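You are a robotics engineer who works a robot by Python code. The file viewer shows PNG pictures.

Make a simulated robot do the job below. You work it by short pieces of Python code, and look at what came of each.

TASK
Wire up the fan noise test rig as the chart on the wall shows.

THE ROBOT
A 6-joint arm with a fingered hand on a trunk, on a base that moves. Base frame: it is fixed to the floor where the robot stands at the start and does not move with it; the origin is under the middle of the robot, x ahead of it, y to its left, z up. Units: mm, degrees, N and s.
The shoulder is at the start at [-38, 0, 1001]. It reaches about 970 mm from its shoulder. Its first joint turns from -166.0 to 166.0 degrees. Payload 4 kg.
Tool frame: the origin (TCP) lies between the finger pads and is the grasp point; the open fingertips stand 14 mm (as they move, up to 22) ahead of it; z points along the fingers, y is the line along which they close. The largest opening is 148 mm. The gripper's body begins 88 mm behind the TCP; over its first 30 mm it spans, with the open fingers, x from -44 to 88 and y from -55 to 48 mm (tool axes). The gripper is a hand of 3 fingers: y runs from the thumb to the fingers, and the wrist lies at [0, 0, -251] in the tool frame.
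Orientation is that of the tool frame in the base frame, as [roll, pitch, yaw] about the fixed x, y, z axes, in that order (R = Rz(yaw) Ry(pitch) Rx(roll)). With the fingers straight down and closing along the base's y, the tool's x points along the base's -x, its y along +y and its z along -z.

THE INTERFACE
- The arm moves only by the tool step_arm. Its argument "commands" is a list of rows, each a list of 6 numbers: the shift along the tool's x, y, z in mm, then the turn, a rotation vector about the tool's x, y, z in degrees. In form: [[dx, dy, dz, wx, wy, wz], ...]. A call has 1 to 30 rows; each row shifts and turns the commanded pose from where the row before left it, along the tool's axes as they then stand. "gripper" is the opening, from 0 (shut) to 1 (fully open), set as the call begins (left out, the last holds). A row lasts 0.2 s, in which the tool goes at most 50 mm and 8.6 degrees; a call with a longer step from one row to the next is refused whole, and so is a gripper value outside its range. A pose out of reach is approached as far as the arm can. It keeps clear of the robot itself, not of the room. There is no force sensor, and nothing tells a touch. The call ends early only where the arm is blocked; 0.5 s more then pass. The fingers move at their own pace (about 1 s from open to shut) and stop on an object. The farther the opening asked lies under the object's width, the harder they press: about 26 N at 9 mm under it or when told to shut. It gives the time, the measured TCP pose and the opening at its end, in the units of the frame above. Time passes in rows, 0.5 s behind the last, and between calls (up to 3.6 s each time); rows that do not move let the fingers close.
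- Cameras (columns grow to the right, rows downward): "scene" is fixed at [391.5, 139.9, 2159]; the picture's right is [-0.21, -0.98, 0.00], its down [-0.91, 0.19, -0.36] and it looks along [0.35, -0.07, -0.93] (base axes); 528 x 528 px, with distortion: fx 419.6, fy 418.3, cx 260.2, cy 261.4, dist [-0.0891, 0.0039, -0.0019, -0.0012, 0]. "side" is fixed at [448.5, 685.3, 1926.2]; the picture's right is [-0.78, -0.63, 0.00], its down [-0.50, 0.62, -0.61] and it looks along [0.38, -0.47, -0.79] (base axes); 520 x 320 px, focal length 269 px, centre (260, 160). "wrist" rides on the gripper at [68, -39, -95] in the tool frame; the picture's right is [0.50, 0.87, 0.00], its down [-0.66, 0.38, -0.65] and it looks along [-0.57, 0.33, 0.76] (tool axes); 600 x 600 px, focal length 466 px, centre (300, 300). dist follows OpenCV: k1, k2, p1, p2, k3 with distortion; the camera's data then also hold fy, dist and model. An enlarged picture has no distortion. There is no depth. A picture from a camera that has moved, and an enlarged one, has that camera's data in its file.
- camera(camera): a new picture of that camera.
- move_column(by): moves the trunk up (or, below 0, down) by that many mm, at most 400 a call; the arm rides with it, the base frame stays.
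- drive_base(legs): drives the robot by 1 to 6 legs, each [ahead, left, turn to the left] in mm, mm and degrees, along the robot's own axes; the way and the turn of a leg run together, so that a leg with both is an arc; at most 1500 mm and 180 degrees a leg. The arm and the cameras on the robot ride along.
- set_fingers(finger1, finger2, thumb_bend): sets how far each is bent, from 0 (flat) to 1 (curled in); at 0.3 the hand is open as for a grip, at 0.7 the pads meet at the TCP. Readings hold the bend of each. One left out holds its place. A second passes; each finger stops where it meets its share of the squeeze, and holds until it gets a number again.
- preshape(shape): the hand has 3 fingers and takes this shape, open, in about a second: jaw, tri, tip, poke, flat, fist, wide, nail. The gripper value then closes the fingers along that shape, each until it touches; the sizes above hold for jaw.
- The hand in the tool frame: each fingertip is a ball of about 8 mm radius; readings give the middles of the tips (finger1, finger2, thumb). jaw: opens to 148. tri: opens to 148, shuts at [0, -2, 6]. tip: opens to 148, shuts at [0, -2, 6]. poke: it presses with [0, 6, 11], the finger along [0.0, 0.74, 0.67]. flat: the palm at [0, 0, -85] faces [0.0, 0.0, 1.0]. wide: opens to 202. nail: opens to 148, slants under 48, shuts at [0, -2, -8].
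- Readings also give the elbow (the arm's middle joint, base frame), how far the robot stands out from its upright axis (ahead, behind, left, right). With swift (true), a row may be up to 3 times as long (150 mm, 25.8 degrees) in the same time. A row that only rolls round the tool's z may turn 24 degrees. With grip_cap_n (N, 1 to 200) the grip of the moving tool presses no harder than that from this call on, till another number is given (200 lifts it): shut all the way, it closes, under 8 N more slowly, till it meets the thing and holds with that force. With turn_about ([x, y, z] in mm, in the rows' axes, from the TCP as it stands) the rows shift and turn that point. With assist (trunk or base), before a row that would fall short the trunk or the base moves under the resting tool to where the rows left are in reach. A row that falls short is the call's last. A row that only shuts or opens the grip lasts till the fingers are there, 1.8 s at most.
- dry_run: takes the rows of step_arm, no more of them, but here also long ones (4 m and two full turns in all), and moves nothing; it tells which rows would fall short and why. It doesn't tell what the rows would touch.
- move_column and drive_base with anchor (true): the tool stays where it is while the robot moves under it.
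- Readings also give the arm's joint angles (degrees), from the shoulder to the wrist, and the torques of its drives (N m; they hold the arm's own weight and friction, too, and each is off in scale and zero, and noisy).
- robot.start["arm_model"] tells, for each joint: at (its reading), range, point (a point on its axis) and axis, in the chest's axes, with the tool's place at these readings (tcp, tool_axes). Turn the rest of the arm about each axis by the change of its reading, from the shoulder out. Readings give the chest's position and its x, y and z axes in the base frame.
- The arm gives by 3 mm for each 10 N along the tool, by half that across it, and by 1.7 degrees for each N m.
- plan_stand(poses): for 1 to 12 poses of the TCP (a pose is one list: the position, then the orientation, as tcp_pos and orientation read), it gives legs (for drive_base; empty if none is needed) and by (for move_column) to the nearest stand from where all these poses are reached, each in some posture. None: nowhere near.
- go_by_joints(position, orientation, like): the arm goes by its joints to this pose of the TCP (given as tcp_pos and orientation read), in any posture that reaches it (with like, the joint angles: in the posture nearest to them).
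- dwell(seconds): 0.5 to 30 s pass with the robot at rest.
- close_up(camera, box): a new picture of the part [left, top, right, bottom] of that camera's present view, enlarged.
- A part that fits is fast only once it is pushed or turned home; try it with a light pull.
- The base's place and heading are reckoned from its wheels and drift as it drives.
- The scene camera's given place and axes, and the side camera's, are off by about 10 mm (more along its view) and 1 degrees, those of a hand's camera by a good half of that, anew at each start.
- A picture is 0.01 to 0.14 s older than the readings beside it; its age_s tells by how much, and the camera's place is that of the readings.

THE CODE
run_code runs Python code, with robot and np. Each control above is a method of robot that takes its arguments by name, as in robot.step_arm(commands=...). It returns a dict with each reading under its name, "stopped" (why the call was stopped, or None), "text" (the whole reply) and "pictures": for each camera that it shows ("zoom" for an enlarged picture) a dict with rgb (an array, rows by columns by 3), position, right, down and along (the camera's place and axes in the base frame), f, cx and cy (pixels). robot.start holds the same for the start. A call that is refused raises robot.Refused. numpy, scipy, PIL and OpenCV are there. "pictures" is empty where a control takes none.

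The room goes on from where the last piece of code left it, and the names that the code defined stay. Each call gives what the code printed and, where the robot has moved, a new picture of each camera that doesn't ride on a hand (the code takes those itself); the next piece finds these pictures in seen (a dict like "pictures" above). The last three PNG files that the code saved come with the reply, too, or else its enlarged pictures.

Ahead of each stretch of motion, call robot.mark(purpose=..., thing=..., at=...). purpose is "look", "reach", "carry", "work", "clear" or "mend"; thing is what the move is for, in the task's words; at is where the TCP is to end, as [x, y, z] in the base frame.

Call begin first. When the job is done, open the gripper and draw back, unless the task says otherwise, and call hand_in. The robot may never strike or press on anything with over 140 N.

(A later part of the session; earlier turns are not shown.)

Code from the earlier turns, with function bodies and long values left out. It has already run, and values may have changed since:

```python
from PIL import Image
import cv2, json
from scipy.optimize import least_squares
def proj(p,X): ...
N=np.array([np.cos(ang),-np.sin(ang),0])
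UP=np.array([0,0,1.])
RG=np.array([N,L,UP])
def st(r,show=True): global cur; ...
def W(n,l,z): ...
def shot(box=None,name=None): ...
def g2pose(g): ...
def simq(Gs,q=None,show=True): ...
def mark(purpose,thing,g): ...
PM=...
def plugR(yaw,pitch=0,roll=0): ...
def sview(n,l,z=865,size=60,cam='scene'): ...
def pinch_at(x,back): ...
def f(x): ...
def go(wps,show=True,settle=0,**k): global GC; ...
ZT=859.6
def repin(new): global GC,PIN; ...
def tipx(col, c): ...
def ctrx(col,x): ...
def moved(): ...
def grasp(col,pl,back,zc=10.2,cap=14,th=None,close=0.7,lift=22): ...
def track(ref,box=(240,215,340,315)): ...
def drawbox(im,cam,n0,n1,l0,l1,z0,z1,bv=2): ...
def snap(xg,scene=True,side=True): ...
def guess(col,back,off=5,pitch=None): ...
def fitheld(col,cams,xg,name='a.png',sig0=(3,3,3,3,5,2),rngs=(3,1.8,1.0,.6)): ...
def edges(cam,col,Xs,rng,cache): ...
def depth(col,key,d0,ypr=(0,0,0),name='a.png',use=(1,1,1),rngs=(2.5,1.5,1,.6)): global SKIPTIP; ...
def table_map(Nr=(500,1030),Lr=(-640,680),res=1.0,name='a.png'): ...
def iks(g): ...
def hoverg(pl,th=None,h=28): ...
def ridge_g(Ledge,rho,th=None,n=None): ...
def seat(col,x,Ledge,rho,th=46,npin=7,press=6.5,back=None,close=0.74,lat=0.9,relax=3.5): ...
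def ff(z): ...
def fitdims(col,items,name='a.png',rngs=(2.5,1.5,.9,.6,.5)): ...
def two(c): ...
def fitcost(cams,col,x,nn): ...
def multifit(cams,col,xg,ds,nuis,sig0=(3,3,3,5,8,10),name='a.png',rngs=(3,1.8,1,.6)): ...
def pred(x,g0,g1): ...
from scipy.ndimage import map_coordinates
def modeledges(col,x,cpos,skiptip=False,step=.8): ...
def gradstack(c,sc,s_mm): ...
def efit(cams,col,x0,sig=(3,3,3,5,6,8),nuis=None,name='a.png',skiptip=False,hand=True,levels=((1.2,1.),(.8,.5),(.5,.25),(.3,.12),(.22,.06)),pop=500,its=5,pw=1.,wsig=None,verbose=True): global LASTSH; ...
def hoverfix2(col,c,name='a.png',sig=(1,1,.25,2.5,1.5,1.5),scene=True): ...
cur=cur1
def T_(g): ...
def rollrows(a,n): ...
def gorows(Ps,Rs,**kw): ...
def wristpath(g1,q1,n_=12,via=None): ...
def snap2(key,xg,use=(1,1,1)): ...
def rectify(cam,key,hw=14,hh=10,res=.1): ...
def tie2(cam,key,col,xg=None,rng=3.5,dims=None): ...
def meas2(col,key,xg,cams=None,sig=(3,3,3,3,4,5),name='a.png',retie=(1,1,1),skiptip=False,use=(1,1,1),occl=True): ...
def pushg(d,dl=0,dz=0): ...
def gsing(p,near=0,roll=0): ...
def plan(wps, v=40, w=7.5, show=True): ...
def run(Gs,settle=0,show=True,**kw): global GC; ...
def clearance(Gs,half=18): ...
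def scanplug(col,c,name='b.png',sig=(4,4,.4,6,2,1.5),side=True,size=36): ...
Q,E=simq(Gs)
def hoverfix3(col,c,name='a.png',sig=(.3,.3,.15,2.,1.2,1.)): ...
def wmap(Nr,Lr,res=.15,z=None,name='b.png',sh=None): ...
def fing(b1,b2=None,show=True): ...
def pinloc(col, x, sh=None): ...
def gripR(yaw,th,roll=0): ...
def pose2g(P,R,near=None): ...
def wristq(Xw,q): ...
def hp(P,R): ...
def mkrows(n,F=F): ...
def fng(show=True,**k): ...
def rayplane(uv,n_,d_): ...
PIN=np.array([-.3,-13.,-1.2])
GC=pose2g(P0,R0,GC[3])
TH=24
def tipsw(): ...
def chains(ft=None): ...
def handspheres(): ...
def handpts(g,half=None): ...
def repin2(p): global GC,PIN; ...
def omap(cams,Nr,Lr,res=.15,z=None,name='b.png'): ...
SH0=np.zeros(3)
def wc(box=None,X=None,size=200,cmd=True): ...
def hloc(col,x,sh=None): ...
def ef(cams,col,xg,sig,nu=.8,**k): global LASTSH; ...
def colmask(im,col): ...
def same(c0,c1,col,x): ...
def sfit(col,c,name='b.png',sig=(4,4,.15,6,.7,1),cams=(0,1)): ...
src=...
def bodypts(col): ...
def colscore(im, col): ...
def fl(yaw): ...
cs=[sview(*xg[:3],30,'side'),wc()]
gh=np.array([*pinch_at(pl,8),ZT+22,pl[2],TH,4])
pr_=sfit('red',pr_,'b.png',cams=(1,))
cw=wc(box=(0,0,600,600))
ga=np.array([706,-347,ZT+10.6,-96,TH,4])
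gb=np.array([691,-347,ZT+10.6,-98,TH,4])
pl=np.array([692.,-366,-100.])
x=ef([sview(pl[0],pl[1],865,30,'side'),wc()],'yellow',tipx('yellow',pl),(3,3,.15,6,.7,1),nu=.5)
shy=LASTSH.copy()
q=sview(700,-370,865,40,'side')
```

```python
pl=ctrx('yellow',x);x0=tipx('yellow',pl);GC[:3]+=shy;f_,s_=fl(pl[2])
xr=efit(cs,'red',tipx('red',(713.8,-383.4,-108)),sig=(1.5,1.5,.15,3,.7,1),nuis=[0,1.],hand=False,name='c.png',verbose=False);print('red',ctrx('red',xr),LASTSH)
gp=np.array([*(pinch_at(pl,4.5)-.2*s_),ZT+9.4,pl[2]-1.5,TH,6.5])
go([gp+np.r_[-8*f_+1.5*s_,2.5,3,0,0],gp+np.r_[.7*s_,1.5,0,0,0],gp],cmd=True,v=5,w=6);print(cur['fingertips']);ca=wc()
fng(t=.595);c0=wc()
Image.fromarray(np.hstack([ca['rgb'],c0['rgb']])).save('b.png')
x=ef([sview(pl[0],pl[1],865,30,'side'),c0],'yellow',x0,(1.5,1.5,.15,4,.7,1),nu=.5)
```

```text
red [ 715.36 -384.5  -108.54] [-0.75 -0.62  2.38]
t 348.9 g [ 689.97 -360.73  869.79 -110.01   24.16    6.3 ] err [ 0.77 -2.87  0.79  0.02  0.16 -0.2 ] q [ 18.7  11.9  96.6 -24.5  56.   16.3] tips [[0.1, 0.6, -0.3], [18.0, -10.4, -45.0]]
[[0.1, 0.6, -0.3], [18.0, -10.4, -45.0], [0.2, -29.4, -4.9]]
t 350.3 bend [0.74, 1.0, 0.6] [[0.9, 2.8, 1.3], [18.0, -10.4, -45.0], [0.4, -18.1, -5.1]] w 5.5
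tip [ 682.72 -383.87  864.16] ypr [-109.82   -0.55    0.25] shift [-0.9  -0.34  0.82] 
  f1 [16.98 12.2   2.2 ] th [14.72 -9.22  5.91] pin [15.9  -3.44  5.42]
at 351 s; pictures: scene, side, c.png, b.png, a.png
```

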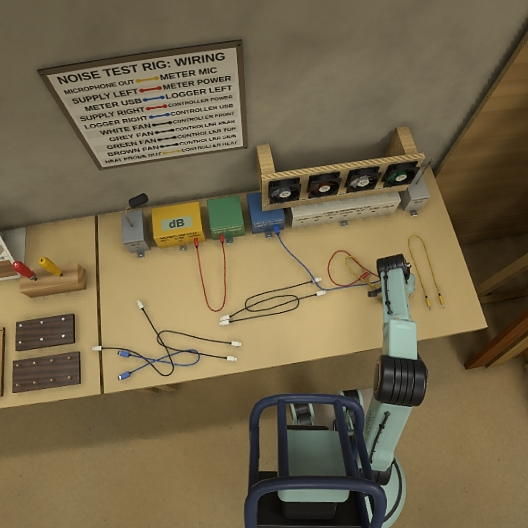

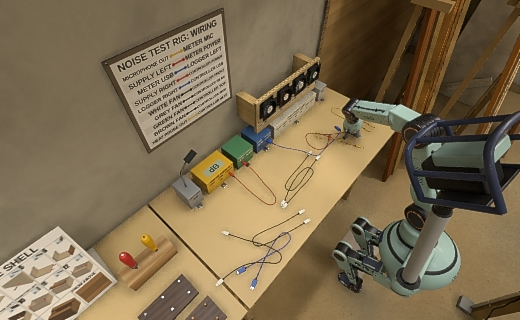

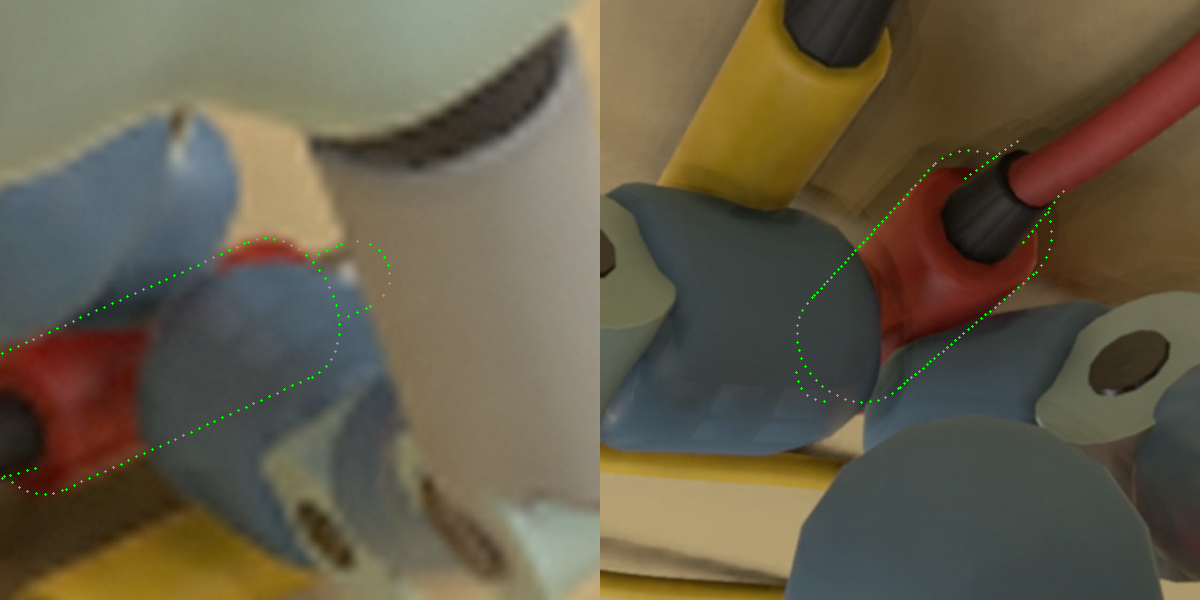

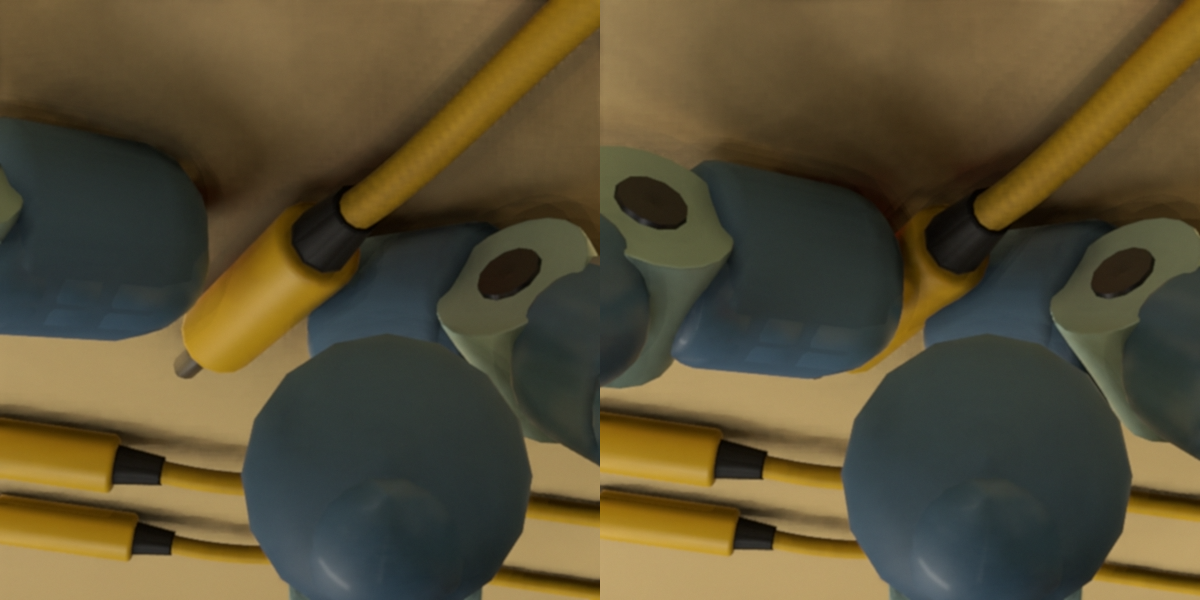

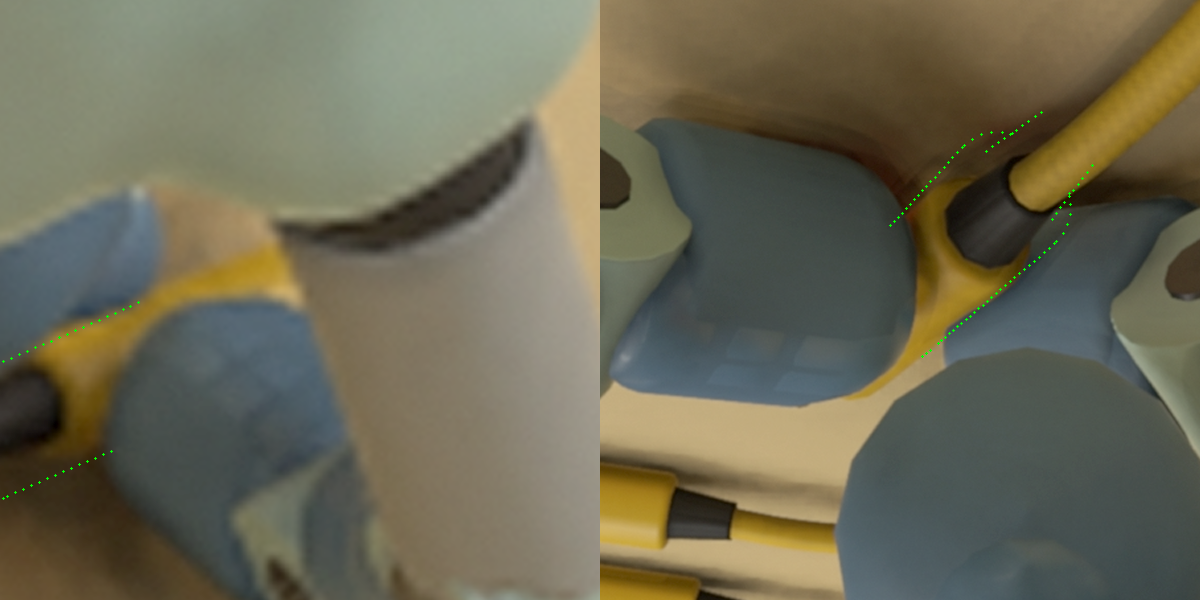

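```python
NE=536.8
x0=tipx('yellow',(pl[0]+2.5,pl[1]-.8,-110));g0=GC.copy()
ge=np.array([NE+5,-385,g0[2]+.3,-90,TH,8])
mark('carry','yellow plug for CONTROLLER HEAT',ge)
Gs,ok=plan([(620,-360,g0[2]+.3,-102,TH,7.5),ge],v=20);run(Gs);print(cur['fingertips'],cur['width'])
xg=pred(x0,g0,GC);cs=[sview(*xg[:3],30,'side'),wc()]
x=ef(cs,'yellow',xg,(1.5,1.5,.3,4,1.5,1),nu=.5)
q=sview(650,-330,865,100,'side');Image.fromarray(q['rgb']).resize((1040,640),Image.BICUBIC).save('b.png')
```

```text
10 rows 1 0 every row is in reach []
t 353.4 g [ 542.4  -387.55  873.2   -90.06   24.05    8.05] err [ 0.6  -2.55  3.9  -0.06  0.05  0.05] q [ 34.8  -9.1 127.7 -16.1  31.6 -19. ] tips [[1.1, 3.0, 1.6], [18.0, -10.4, -45.0]]
[[1.1, 3.0, 1.6], [18.0, -10.4, -45.0], [0.1, -17.4, -5.8]] 6.2
tip [ 545.23 -407.37  860.77] ypr [-96.7   -6.3    1.43] shift [ 0.39 -0.12  1.8 ] 
  f1 [18.66 10.48  4.46] th [ 18.58 -10.7    9.26] pin [19.26 -5.42  8.02]
at 354 s; pictures: scene, side, a.png, b.png
```

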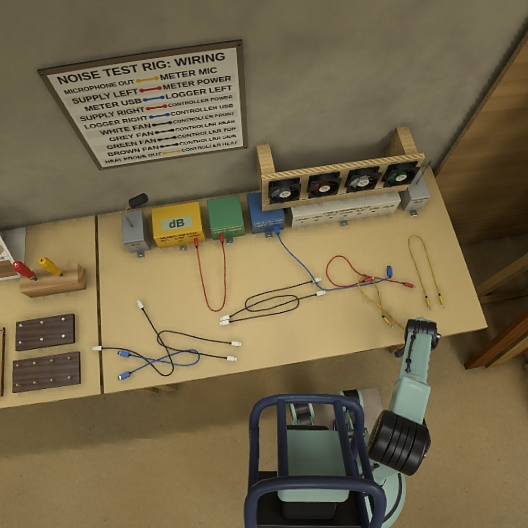

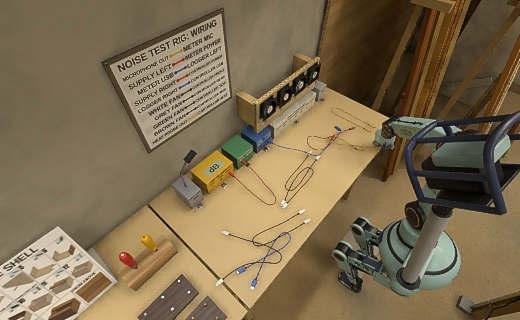

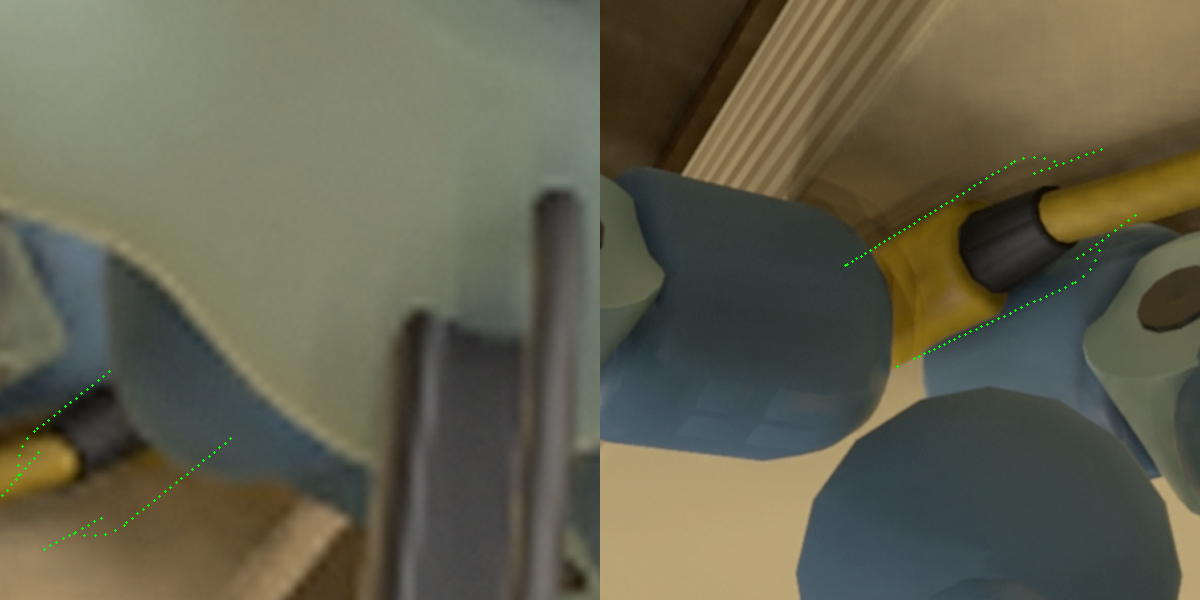

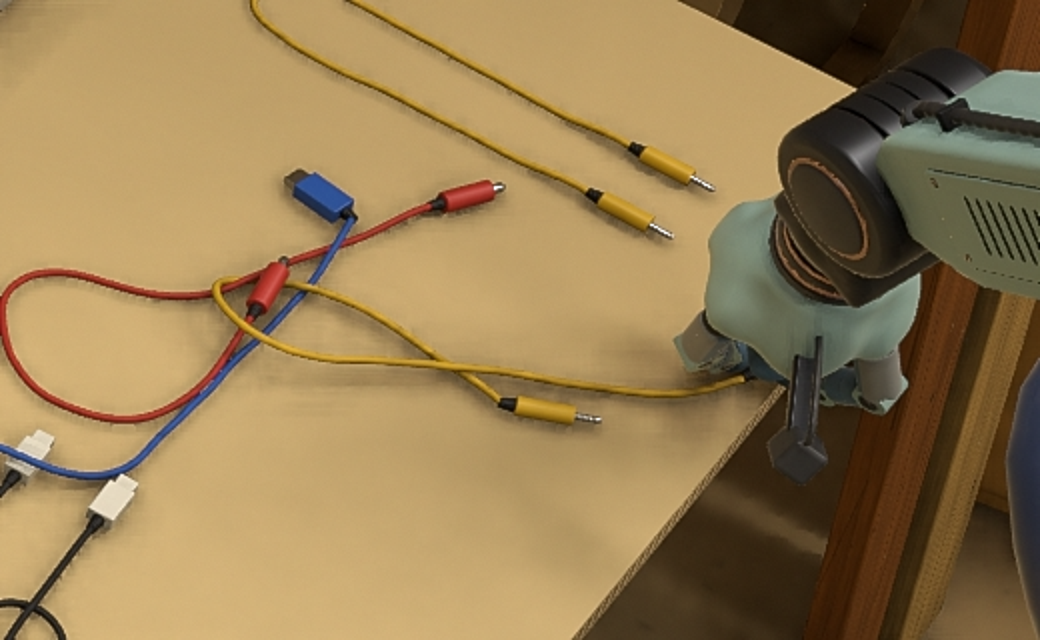

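```python
src2=src.replace("BP=bodypts(col)-pv","BP=bodypts(col)-pv;KP=bootpts(col)-pv;KM=[cv2.GaussianBlur(darkscore(c['rgb']),(0,0),max(.5,.25*sc)) for c,sc in zip(cams,scs)]")
src2=src2.replace("            uv=uv*c['f']+[c['cx']-.5,c['cy']-.5];g=","""            Xb=np.einsum('nij,pj->npi',M,KP)+(o@A.T)[:,None];ub=(Xb[...,:2]/Xb[...,2:]*c['f']+[c['cx']-.5,c['cy']-.5]).astype(np.float32);tot+=KW*(1 if 'P' in c else .5)*cv2.remap(KM[k],ub[...,0],ub[...,1],cv2.INTER_LINEAR,borderValue=0).mean(1)
            uv=uv*c['f']+[c['cx']-.5,c['cy']-.5];g=""")
KW=200
def bootpts(col):
    m=PM[col];xr=-m['t'][0]-m['b'][0];a=np.linspace(0,2*np.pi,10,endpoint=False)
    return np.array([(xr-d,r*np.cos(t_),r*np.sin(t_)) for d,r in ((.5,3.1),(2.5,2.9),(4.5,2.6),(6.3,2.4)) for t_ in a])
def darkscore(im):
    h=cv2.cvtColor(im,cv2.COLOR_RGB2HSV).astype(int);H,S_,V=h[...,0],h[...,1],h[...,2];i=im.astype(int)
    dark=(V<75)&(abs(i[...,0]-i[...,2])<14)&(i[...,1]-i[...,0]<5)
    return np.where(dark,0,np.where((H>40)&(H<115),-.6,-1)).astype(np.float32)
exec(src2)
def ef(cams,col,xg,sig,nu=.8,starts=((0,0,0,0,0,0),),**k):
    global LASTSH
    best=None
    for d in starts:
        x=efit(cams,col,np.array(xg)+d,sig=sig,nuis=[nu if 'P' in c else 0 for c in cams],verbose=False,**k)
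        if best is None or LASTSC>best[0]: best=(LASTSC,x,LASTSH.copy(),Image.open(k.get('name','a.png')).copy())
    _,x,LASTSH,im=best;im.save(k.get('name','a.png'));LASTSH=LASTSH+SH0;loc=hloc(col,x)
    print('tip',x[:3],'ypr',x[3:],'shift',LASTSH,'sc',round(best[0]),'\n  f1',loc[0],'th',loc[1],'pin',loc[2]);return x
xg2=tipx('yellow',(546,-390,-102))
x=ef(cs,'yellow',xg2,(1.5,1.5,.15,4,1,1),nu=1.)
def overlay(c,segs,name='b.png'):
    im=c['rgb'].copy()
    for a_,b_ in segs:
        for pt in proj(c,np.linspace(W(*a_),W(*b_),40)): cv2.circle(im,tuple(pt.round().astype(int).tolist()),1,(0,255,0),-1)
    Image.fromarray(im).resize((1000,1000),Image.BICUBIC).save(name)
cw=wc(box=(0,0,600,600));cw['position']=cw['position']+LASTSH@RG;overlay(cw,[((NE,-330,ZT),(NE,-600,ZT))])
```

```text
tip [ 541.38 -416.68  863.79] ypr [-102.94   -1.3    -0.1 ] shift [0.77 0.6  3.66] sc -184 
  f1 [7.47 9.71 5.32] th [ 10.08 -11.43   9.6 ] pin [10.07 -6.08  8.44]
at 354 s; pictures: a.png, b.png
```

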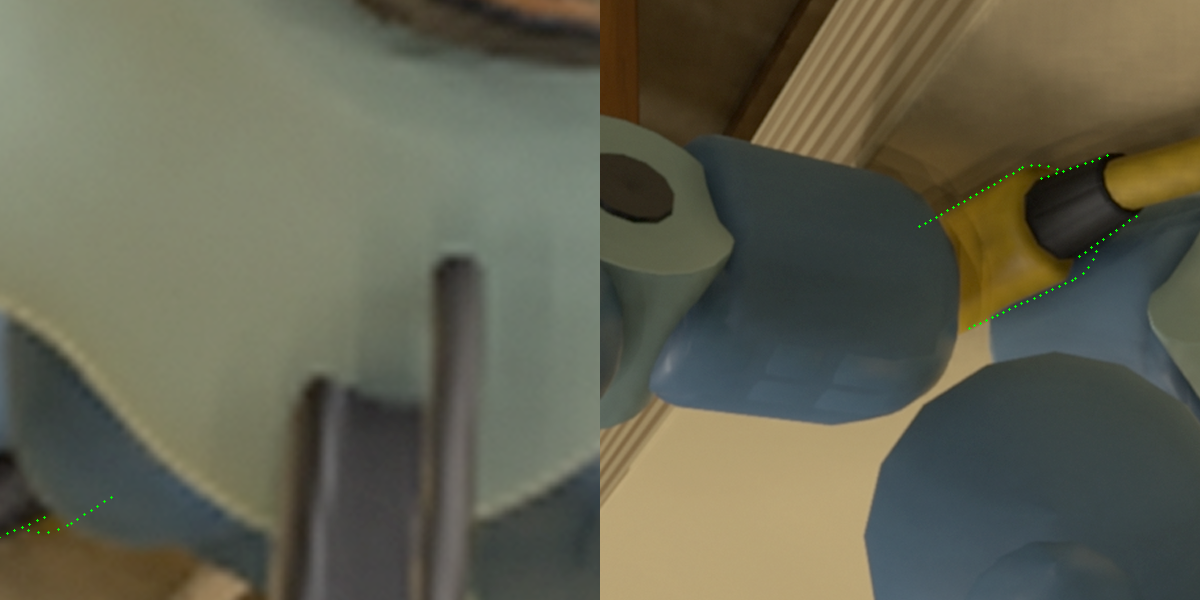

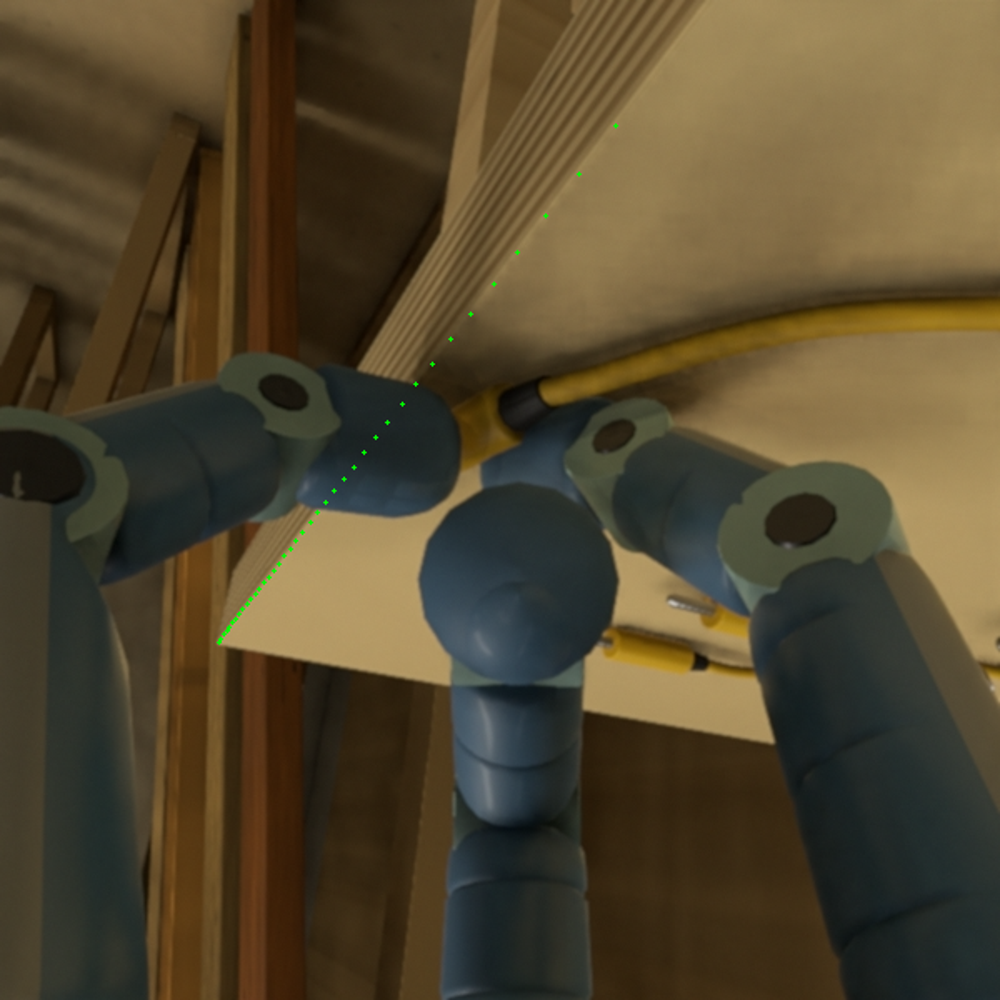

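```python
cw0=wc(box=(0,0,600,600))
def edgeres(c,a_,b_,n_=14,w=9):
    # signed offset (px) of the strongest edge across the projected line
    g=cv2.GaussianBlur(c['rgb'].astype(np.float32).sum(2),(0,0),.8);out=[]
    for X in np.linspace(W(*a_),W(*b_),n_):
        p0=proj(c,X);t_=proj(c,X+(W(*b_)-W(*a_))*.01)-p0;t_/=np.linalg.norm(t_);nn=np.array([-t_[1],t_[0]]);s=np.arange(-w,w,.25)
        pr=np.mean([map_coordinates(g,((p0+k*t_)[None]+s[:,None]*nn-.5)[:,::-1].T,order=1) for k in (-3,-1.5,0,1.5,3)],0);out.append((X,p0,nn,s,pr))
    return out
import matplotlib;matplotlib.use('Agg');import matplotlib.pyplot as plt
E=edgeres(cw0,(NE,-335,ZT),(NE,-372,ZT),5,14)+edgeres(cw0,(NE,-500,ZT),(NE,-580,ZT),3,14)
fig,ax=plt.subplots(1,2,figsize=(14,6))
for X,p0,nn,s,pr in E: ax[0].plot(s,pr,label=str((RG@X).round()))
ax[0].legend();ax[0].grid();ax[1].imshow(cw0['rgb'])
for X,p0,nn,s,pr in E: ax[1].plot(*(p0-.5),'g.');ax[1].plot(*(p0-.5+nn*14),'r.')
plt.tight_layout();plt.savefig('b.png');print(RG@cw0['position'])
for X,p0,nn,s,pr in E[::2]:
    print([round(float((proj(dict(cw0,position=cw0['position']+d),X)-p0)@nn),2) for d in (N,UP)])
x=ef(cs[1:],'yellow',x+[0,0,1.5,0,0,0],(2,2,2,4,4,1),nu=.01)
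```

```text
Traceback (most recent call last):
  File "code226", line 9, in <module>
    import matplotlib;matplotlib.use('Agg');import matplotlib.pyplot as plt
    ^^^^^^^^^^^^^^^^^
ModuleNotFoundError: No module named 'matplotlib'
at 354 s; pictures: 1013_zoom.png
```

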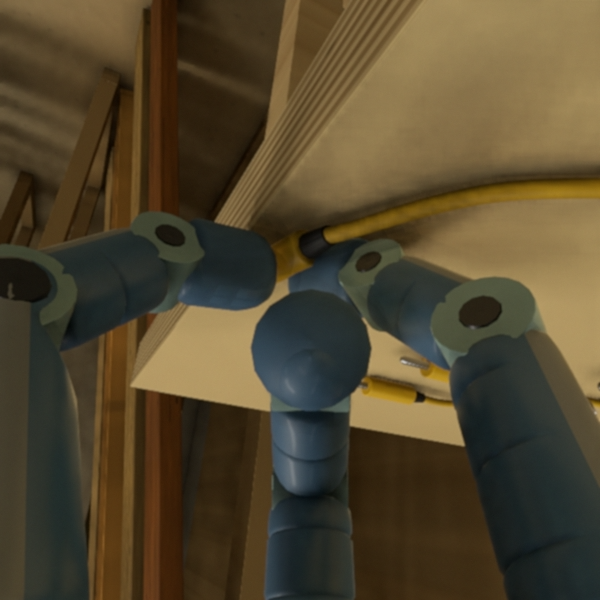

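```python
cz=wc(box=(180,0,460,280));ims=[]
for dz in (0,3):
    c_=dict(cz,position=cz['position']+UP*dz);im=(255*(cz['rgb']/255.)**.7).astype(np.uint8)
    for pt in proj(c_,np.linspace(W(NE,-320,ZT),W(NE,-420,ZT),30)): cv2.circle(im,tuple(pt.round().astype(int).tolist()),1,(0,255,0),-1)
    ims.append(im)
Image.fromarray(np.hstack(ims)).resize((1800,900),Image.BICUBIC).save('b.png');print(RG@cz['position'])
x=ef(cs[1:],'yellow',x+[-.8,-.6,-3.6,0,0,0],(2,2,2,4,4,1),nu=.01)
```

```text
[ 506.3  -284.4   922.74]
tip [ 552.82 -414.33  848.76] ypr [-85.63 -18.12   0.04] shift [0. 0. 0.] sc 56 
  f1 [10.02  7.12  7.89] th [  5.17 -13.85  10.8 ] pin [ 7.02 -8.74 10.17]
at 354 s; pictures: b.png, a.png
```

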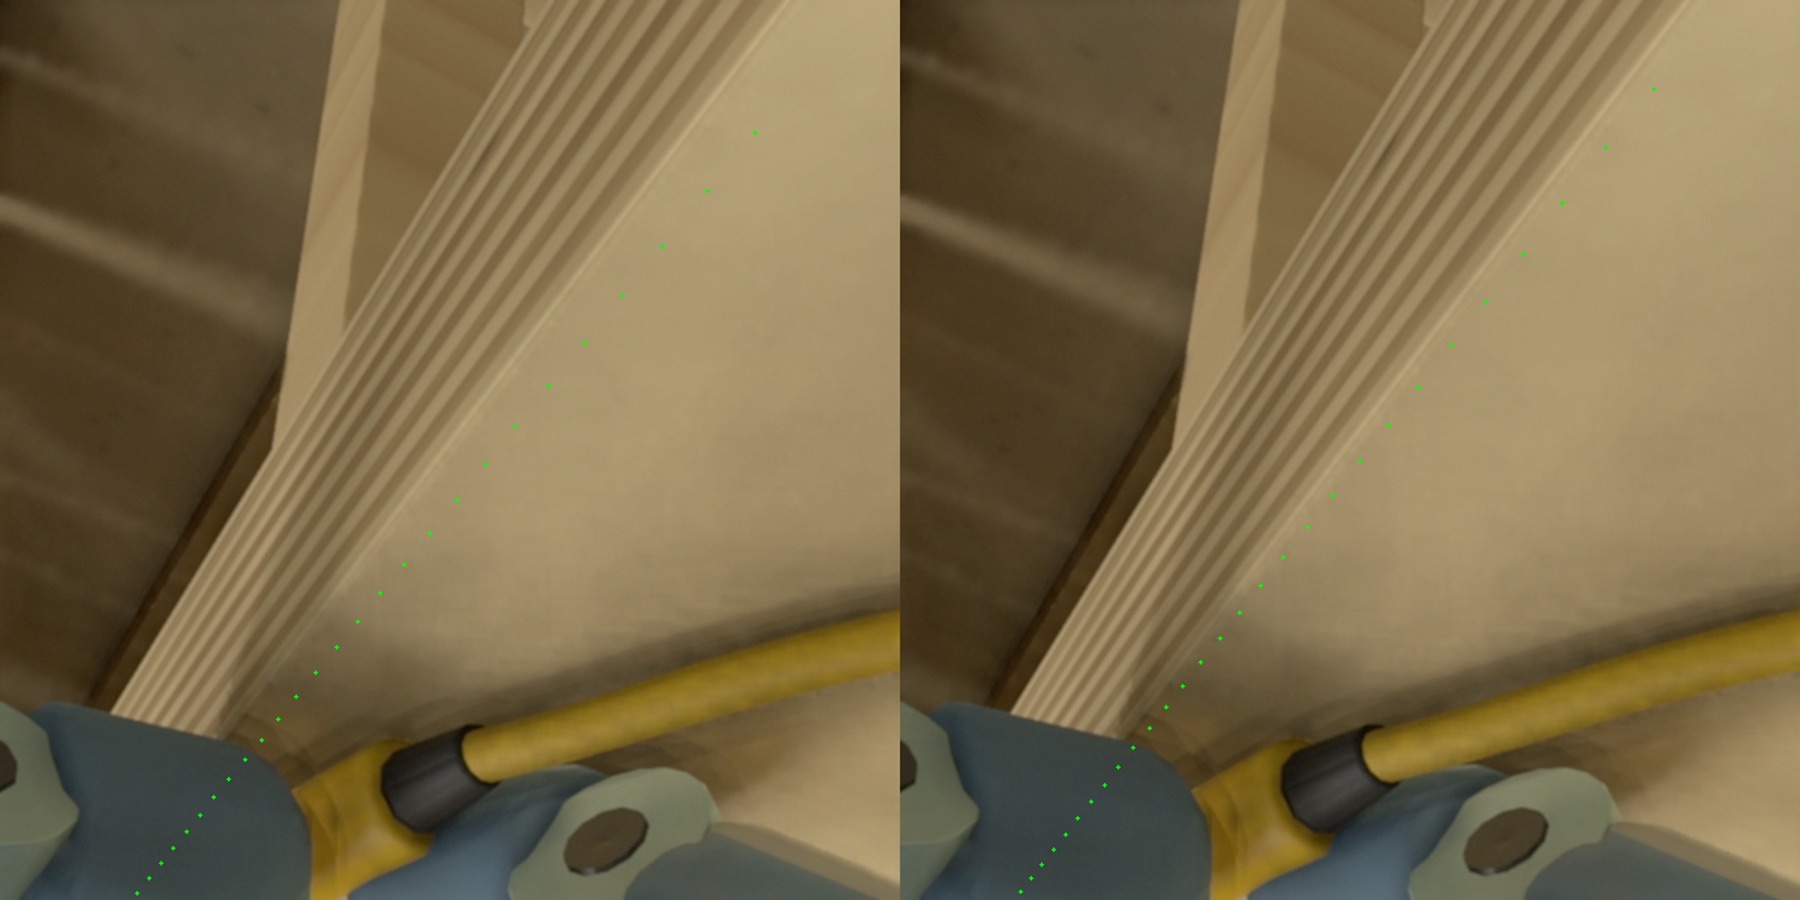

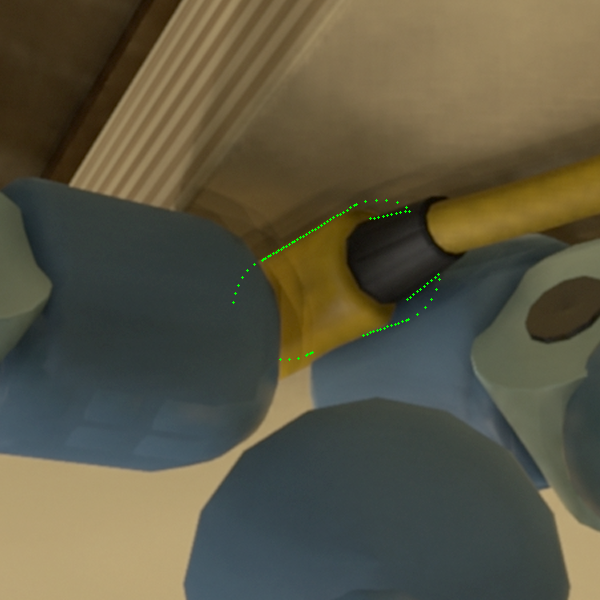

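```python
GC[:3]+=[1,.5,3.4];x=np.array([541.4,-416.7,ZT+4.95,-103,0,0]);pl=ctrx('yellow',x);f_,s_=fl(pl[2])
fng(a=.754,t=.545)
gp=np.array([*(pinch_at(pl,4.5)+.3*s_),ZT+9.3,-101,TH,5])
go([gp],cmd=True,v=4,w=5);print(cur['fingertips'])
cs=[sview(pl[0],pl[1],865,30,'side'),wc()]
x=ef(cs,'yellow',x,(1.5,1.5,.15,4,.7,1),nu=.8)
```

```text
t 355.3 bend [0.76, 1.0, 0.53] [[-3.1, 1.1, -1.2], [18.0, -10.4, -45.0], [-0.8, -27.0, -5.1]] w 13.0
t 356.7 g [ 547.05 -388.08  866.13 -100.91   24.09    4.75] err [-1.96 -2.98 -2.77  0.09  0.09 -0.25] q [ 31.4  -4.6 122.5 -22.4  40.2  -2.6] tips [[-3.9, 1.1, -1.0], [18.0, -10.4, -45.0]]
[[-3.9, 1.1, -1.0], [18.0, -10.4, -45.0], [-0.8, -27.6, -5.0]]
tip [ 526.86 -404.98  864.84] ypr [-136.5     0.59    0.05] shift [-2.79 -0.21 -0.45] sc -37 
  f1 [10.21 12.64  4.24] th [ 23.31 -13.39   4.01] pin [14.45 -0.95  3.9 ]
at 357 s; pictures: scene, side, a.png
```

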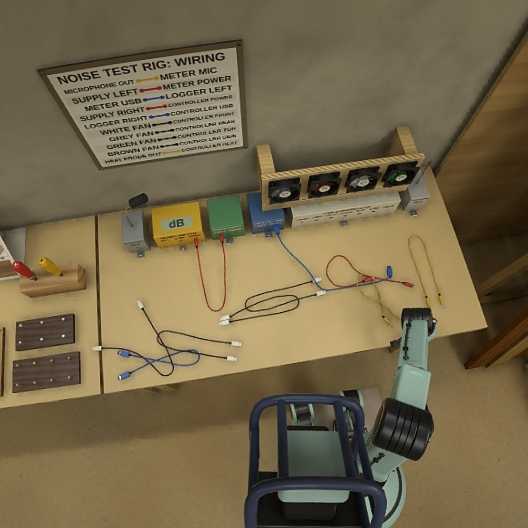

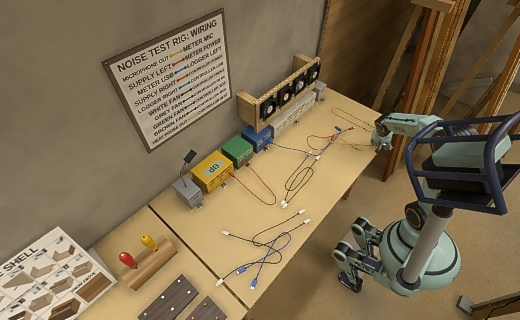

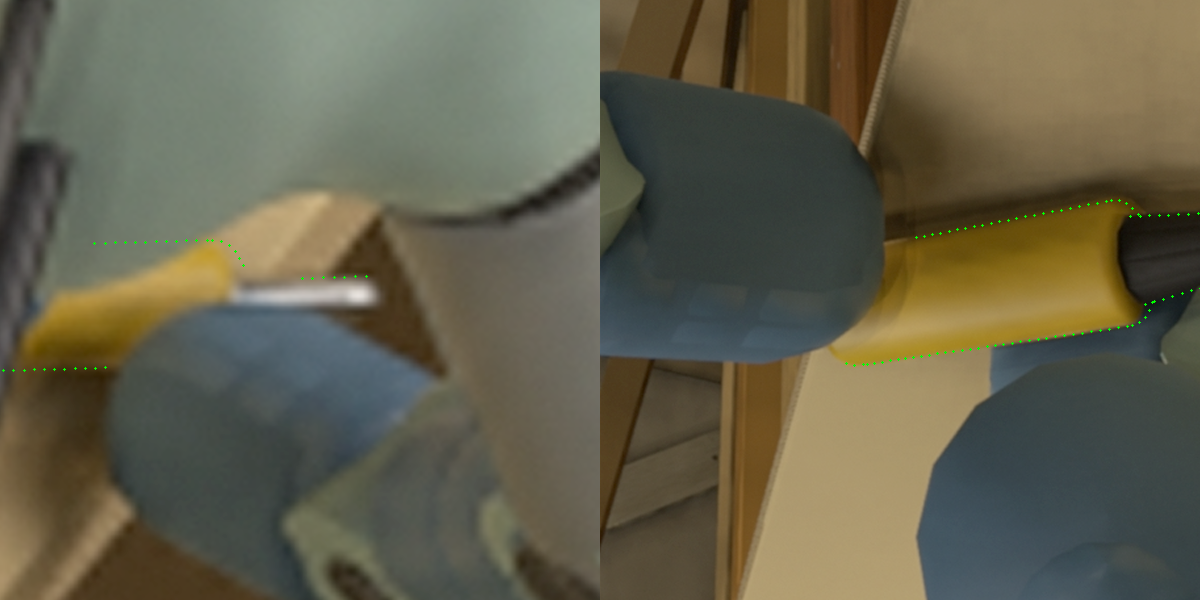

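```python
def gtips(col,x,a,t_,ra,rt,th=None):
    # hand pose that brings finger1's tip a (tool frame) to ra and the thumb's tip t_ in line with rt (plug frame: from rear, left, up)
    th=TH if th is None else th;Rp=RG@plugR(*x[3:]);o=x[:3]-Rp[:,0]*(PM[col]['b'][0]+PM[col]['t'][0])
    def f(v):
        P,R=g2pose(np.r_[v[:4],th,v[4]]);q=((np.array([a,t_])@R.T+P)@RG.T-o)@Rp;return np.r_[q[0]-ra,(q[1]-rt)[[0,2]]]
    v=least_squares(f,np.r_[o,x[3],0]).x;return np.r_[v[:4],th,v[4]]
pl=ctrx('yellow',x);x0=np.r_[x[:2],ZT+4.95,x[3],0,0];GC[:3]+=LASTSH
gp=gtips('yellow',x0,(-3.2,1,-1.1),(-.4,-22,-5),(10,12.3,3.3),(10,0,3.6));print(gp,GC)
go([(GC+gp)/2+[0,0,.8,0,0,0],gp],cmd=True,v=4,w=6);print(cur['fingertips']);ca=wc()
fng(t=.59);cs=[sview(pl[0],pl[1],865,30,'side'),wc()]
Image.fromarray(np.hstack([ca['rgb'],cs[1]['rgb']])).save('b.png')
x=ef(cs,'yellow',x0,(1.5,1.5,.15,4,.7,1),nu=.8)
```

```text
[ 549.94 -380.89  867.68 -126.34   24.      5.27] [ 546.21 -385.31  868.45 -101.     24.      5.  ]
t 358.9 g [ 546.51 -384.87  867.96 -125.76   24.58    4.55] err [-3.42 -3.98  0.29  0.59  0.58 -0.72] q [ 29.3   1.3 114.4 -23.3  53.9  21.9] tips [[-0.4, 2.6, -1.7], [18.0, -10.4, -45.0]]
[[-0.4, 2.6, -1.7], [18.0, -10.4, -45.0], [-0.4, -29.9, -2.0]]
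t 360.2 bend [0.75, 1.0, 0.52] [[-2.3, 2.6, -0.3], [18.0, -10.4, -45.0], [-0.4, -31.7, -2.0]] w 19.5
tip [ 539.99 -416.64  864.26] ypr [-127.35   -0.69    0.06] shift [-0.24 -0.26  0.82] sc -375 
  f1 [10.85  1.37  3.08] th [  9.06 -32.89   0.72] pin [  7.85 -13.81   3.83]
at 360 s; pictures: scene, side, b.png, a.png
```

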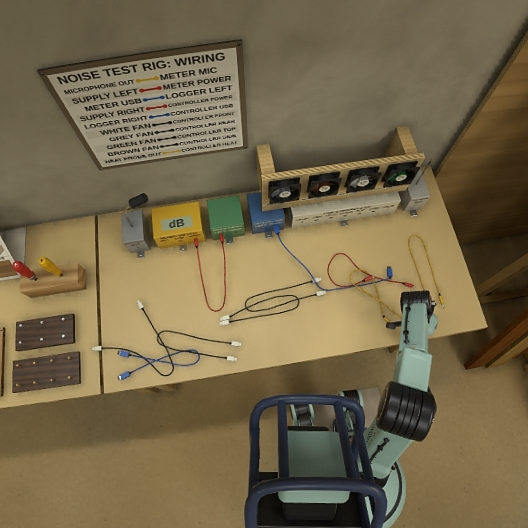

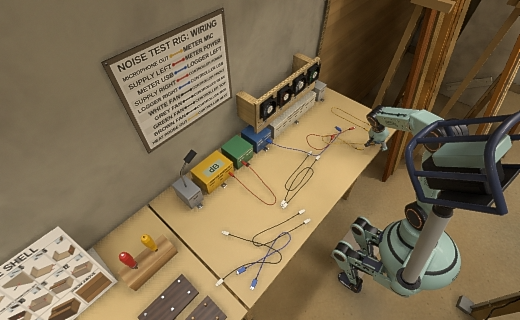

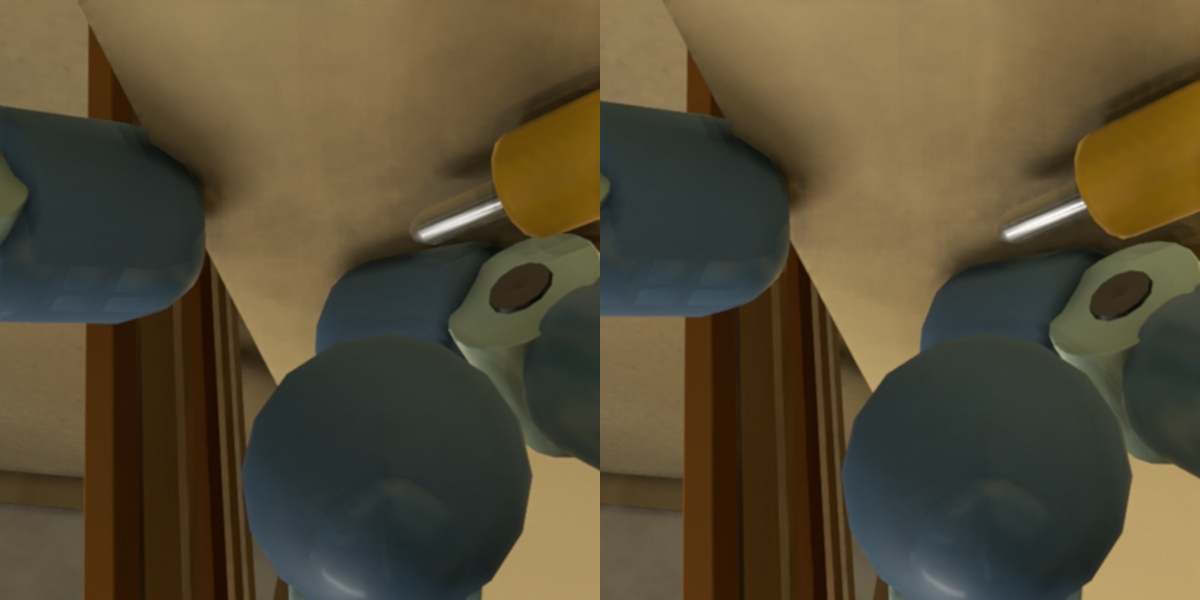

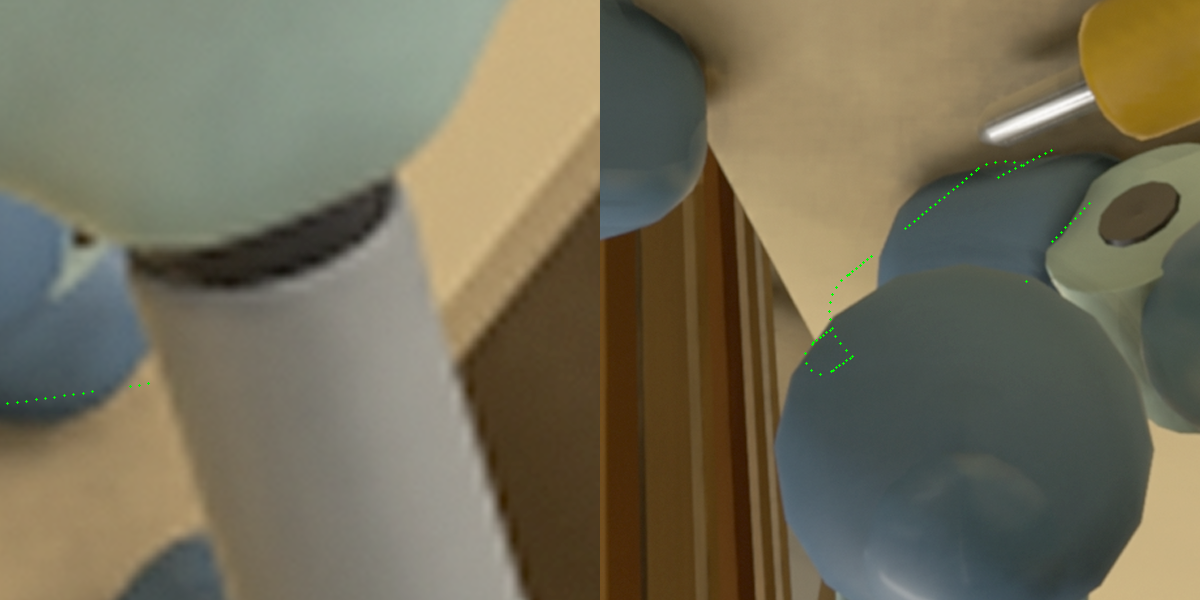

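```python
g1=np.array([560,-400,ZT+70,-135,10,0])
mark('mend','yellow plug for CONTROLLER HEAT',g1)
go([GC+[-3,0,8,0,0,0],g1],cmd=True,v=20)
print(cur['fingertips'])
table_map((520,920),(-540,-60),0.4,'a.png')
q=sview(680,-300,865,90,'side');Image.fromarray(q['rgb']).resize((1300,800),Image.BICUBIC).save('b.png')
```

```text
t 361.7 g [ 560.8  -403.56  927.52 -134.97   10.4    -0.2 ] err [ 0.8  -3.56 -2.08  0.03  0.4  -0.2 ] q [40.8  3.6 99.  -1.7 68.5  5.1] tips [[-1.2, 0.4, -1.2], [18.0, -10.4, -45.0]]
[[-1.2, 0.4, -1.2], [18.0, -10.4, -45.0], [-0.1, -29.0, -2.8]]
at 362 s; pictures: scene, side, a.png, b.png
```

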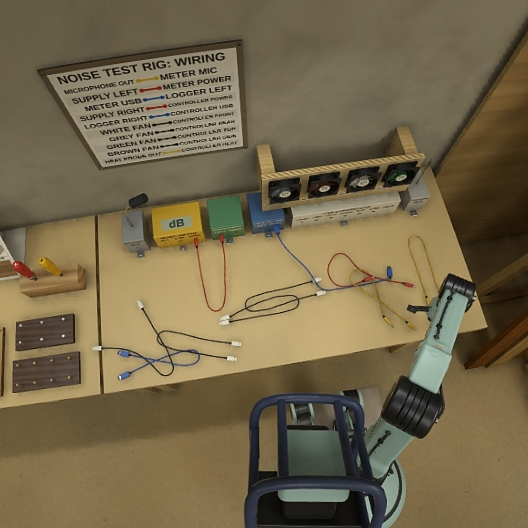

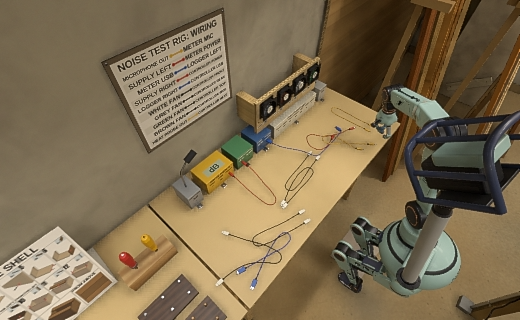

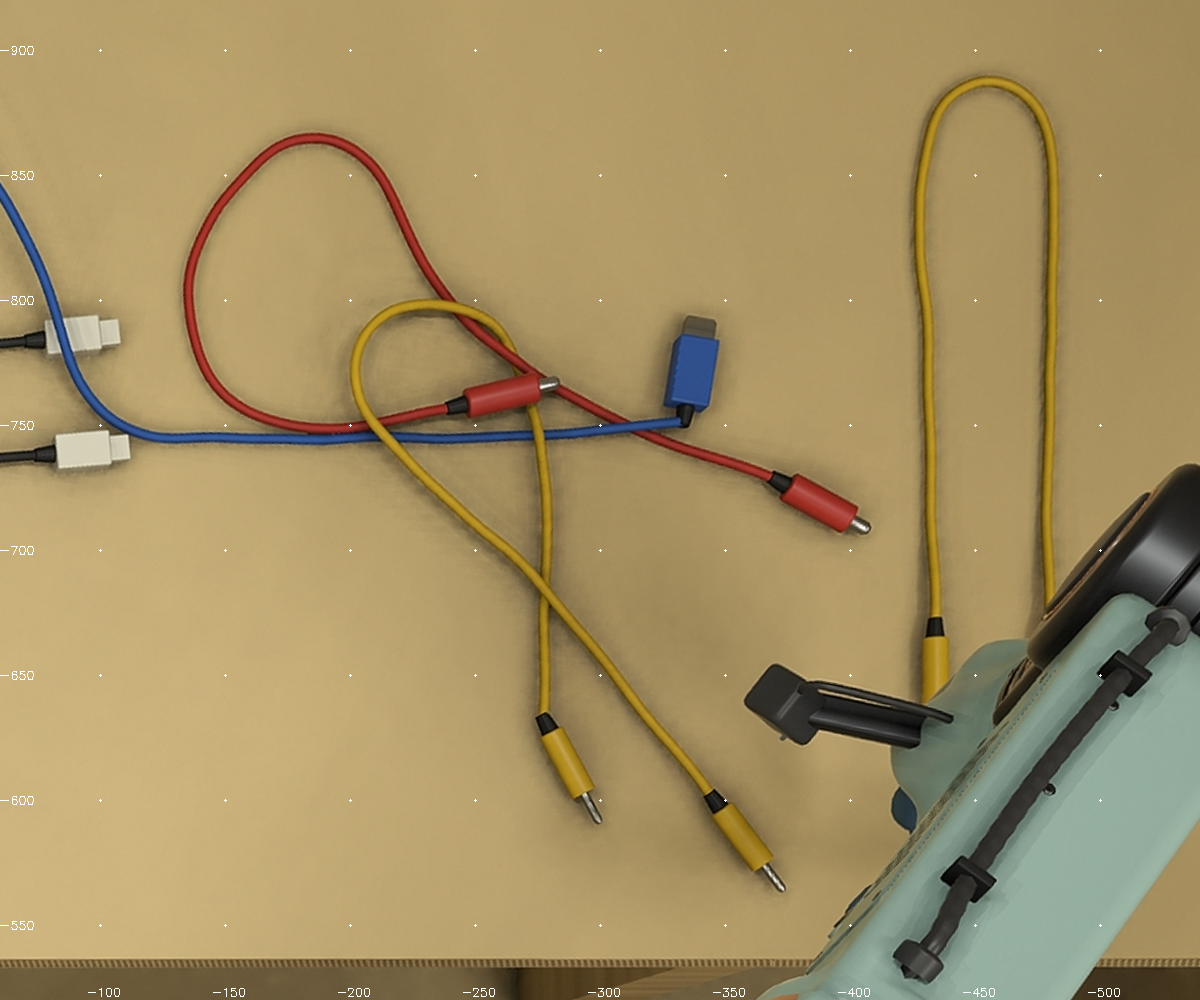

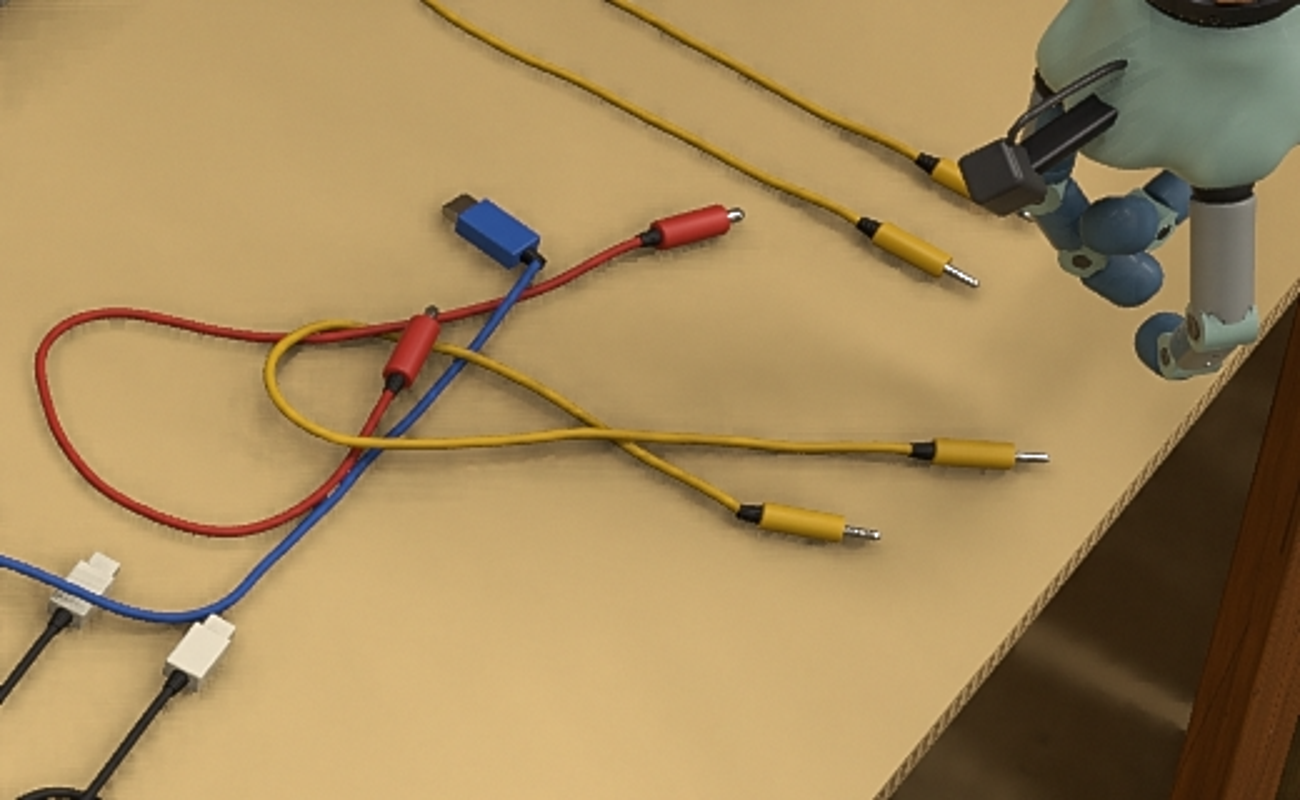

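```python
gripR_B,pose2g_B,chains_B=gripR,pose2g,chains
RM={'B':np.eye(3),'F':np.array([[0,-1,0],[1,0,0],[0,0,1.]]),'T':np.array([[0,1,0],[-1,0,0],[0,0,1.]])};MODE='B'
def gripR(yaw,th,roll=0): return gripR_B(yaw,th,roll)@RM[MODE]
def pose2g(P,R,near=None):
    g=pose2g_B(P,R@RM[MODE].T,near);g[:3]=RG@(P+R@PIN);return g
def setmode(m,pin,near=None):
    global MODE,PIN,GC
    P,R=g2pose(GC);MODE=m;PIN=np.array(pin,float);GC=pose2g(P,R,GC[3] if near is None else near);print(GC)
pl=sfit('yellow',(586,-356,-143),'b.png')
setmode('F',[0,7.5,-8],-45)
gh=np.array([*pinch_at(pl,8),ZT+28,pl[2],-5,0])
mark('mend','yellow plug for CONTROLLER HEAT',gh)
Gs,ok=plan([(GC+gh)/2+[0,0,12,0,0,0],gh],w=8.2);simq(Gs)
if ok:
    st(robot.preshape(shape='nail'),False);run(Gs,gripper=.15,grip_cap_n=5);print(cur['bend'],cur['fingertips'],cur['width'])
    p=shot([0,0,600,600]);Image.fromarray(p['rgb']).resize((1200,1200),Image.BICUBIC).save('a.png')
    q=sview(590,-350,890,44,'side');Image.fromarray(q['rgb']).resize((1040,640),Image.BICUBIC).save('b.png')
```

```text
yellow [ 585.34 -356.95 -142.83] z 4.8 [0.25 0.39]
[ 574.75 -413.39  933.9   -45.      0.    -10.  ]
14 rows 1 0 every row is in reach []
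n 14 end q [ 40.   1. 109.  15.  59.  96.] min [40.  1. 98. -1. 59.  9.] max [ 41.   5. 109.  15.  73.  96.] step [1. 1. 2. 2. 3. 8.] err 0.0
t 366.1 g [ 592.77 -355.1   885.33 -142.63   -4.9    -0.1 ] err [ 1.05 -2.98 -2.27  0.19  0.1  -0.1 ] q [ 39.8   2.  108.6  15.5  59.   95.4] tips [[15.7, 9.1, -8.1], [-16.9, 8.9, -8.2]]
[0.7, 0.7, 0.57] [[15.7, 9.1, -8.1], [-16.9, 8.9, -8.2], [0.1, -19.4, -8.7]] 21.3
at 366 s; pictures: scene, side, a.png, b.png
```

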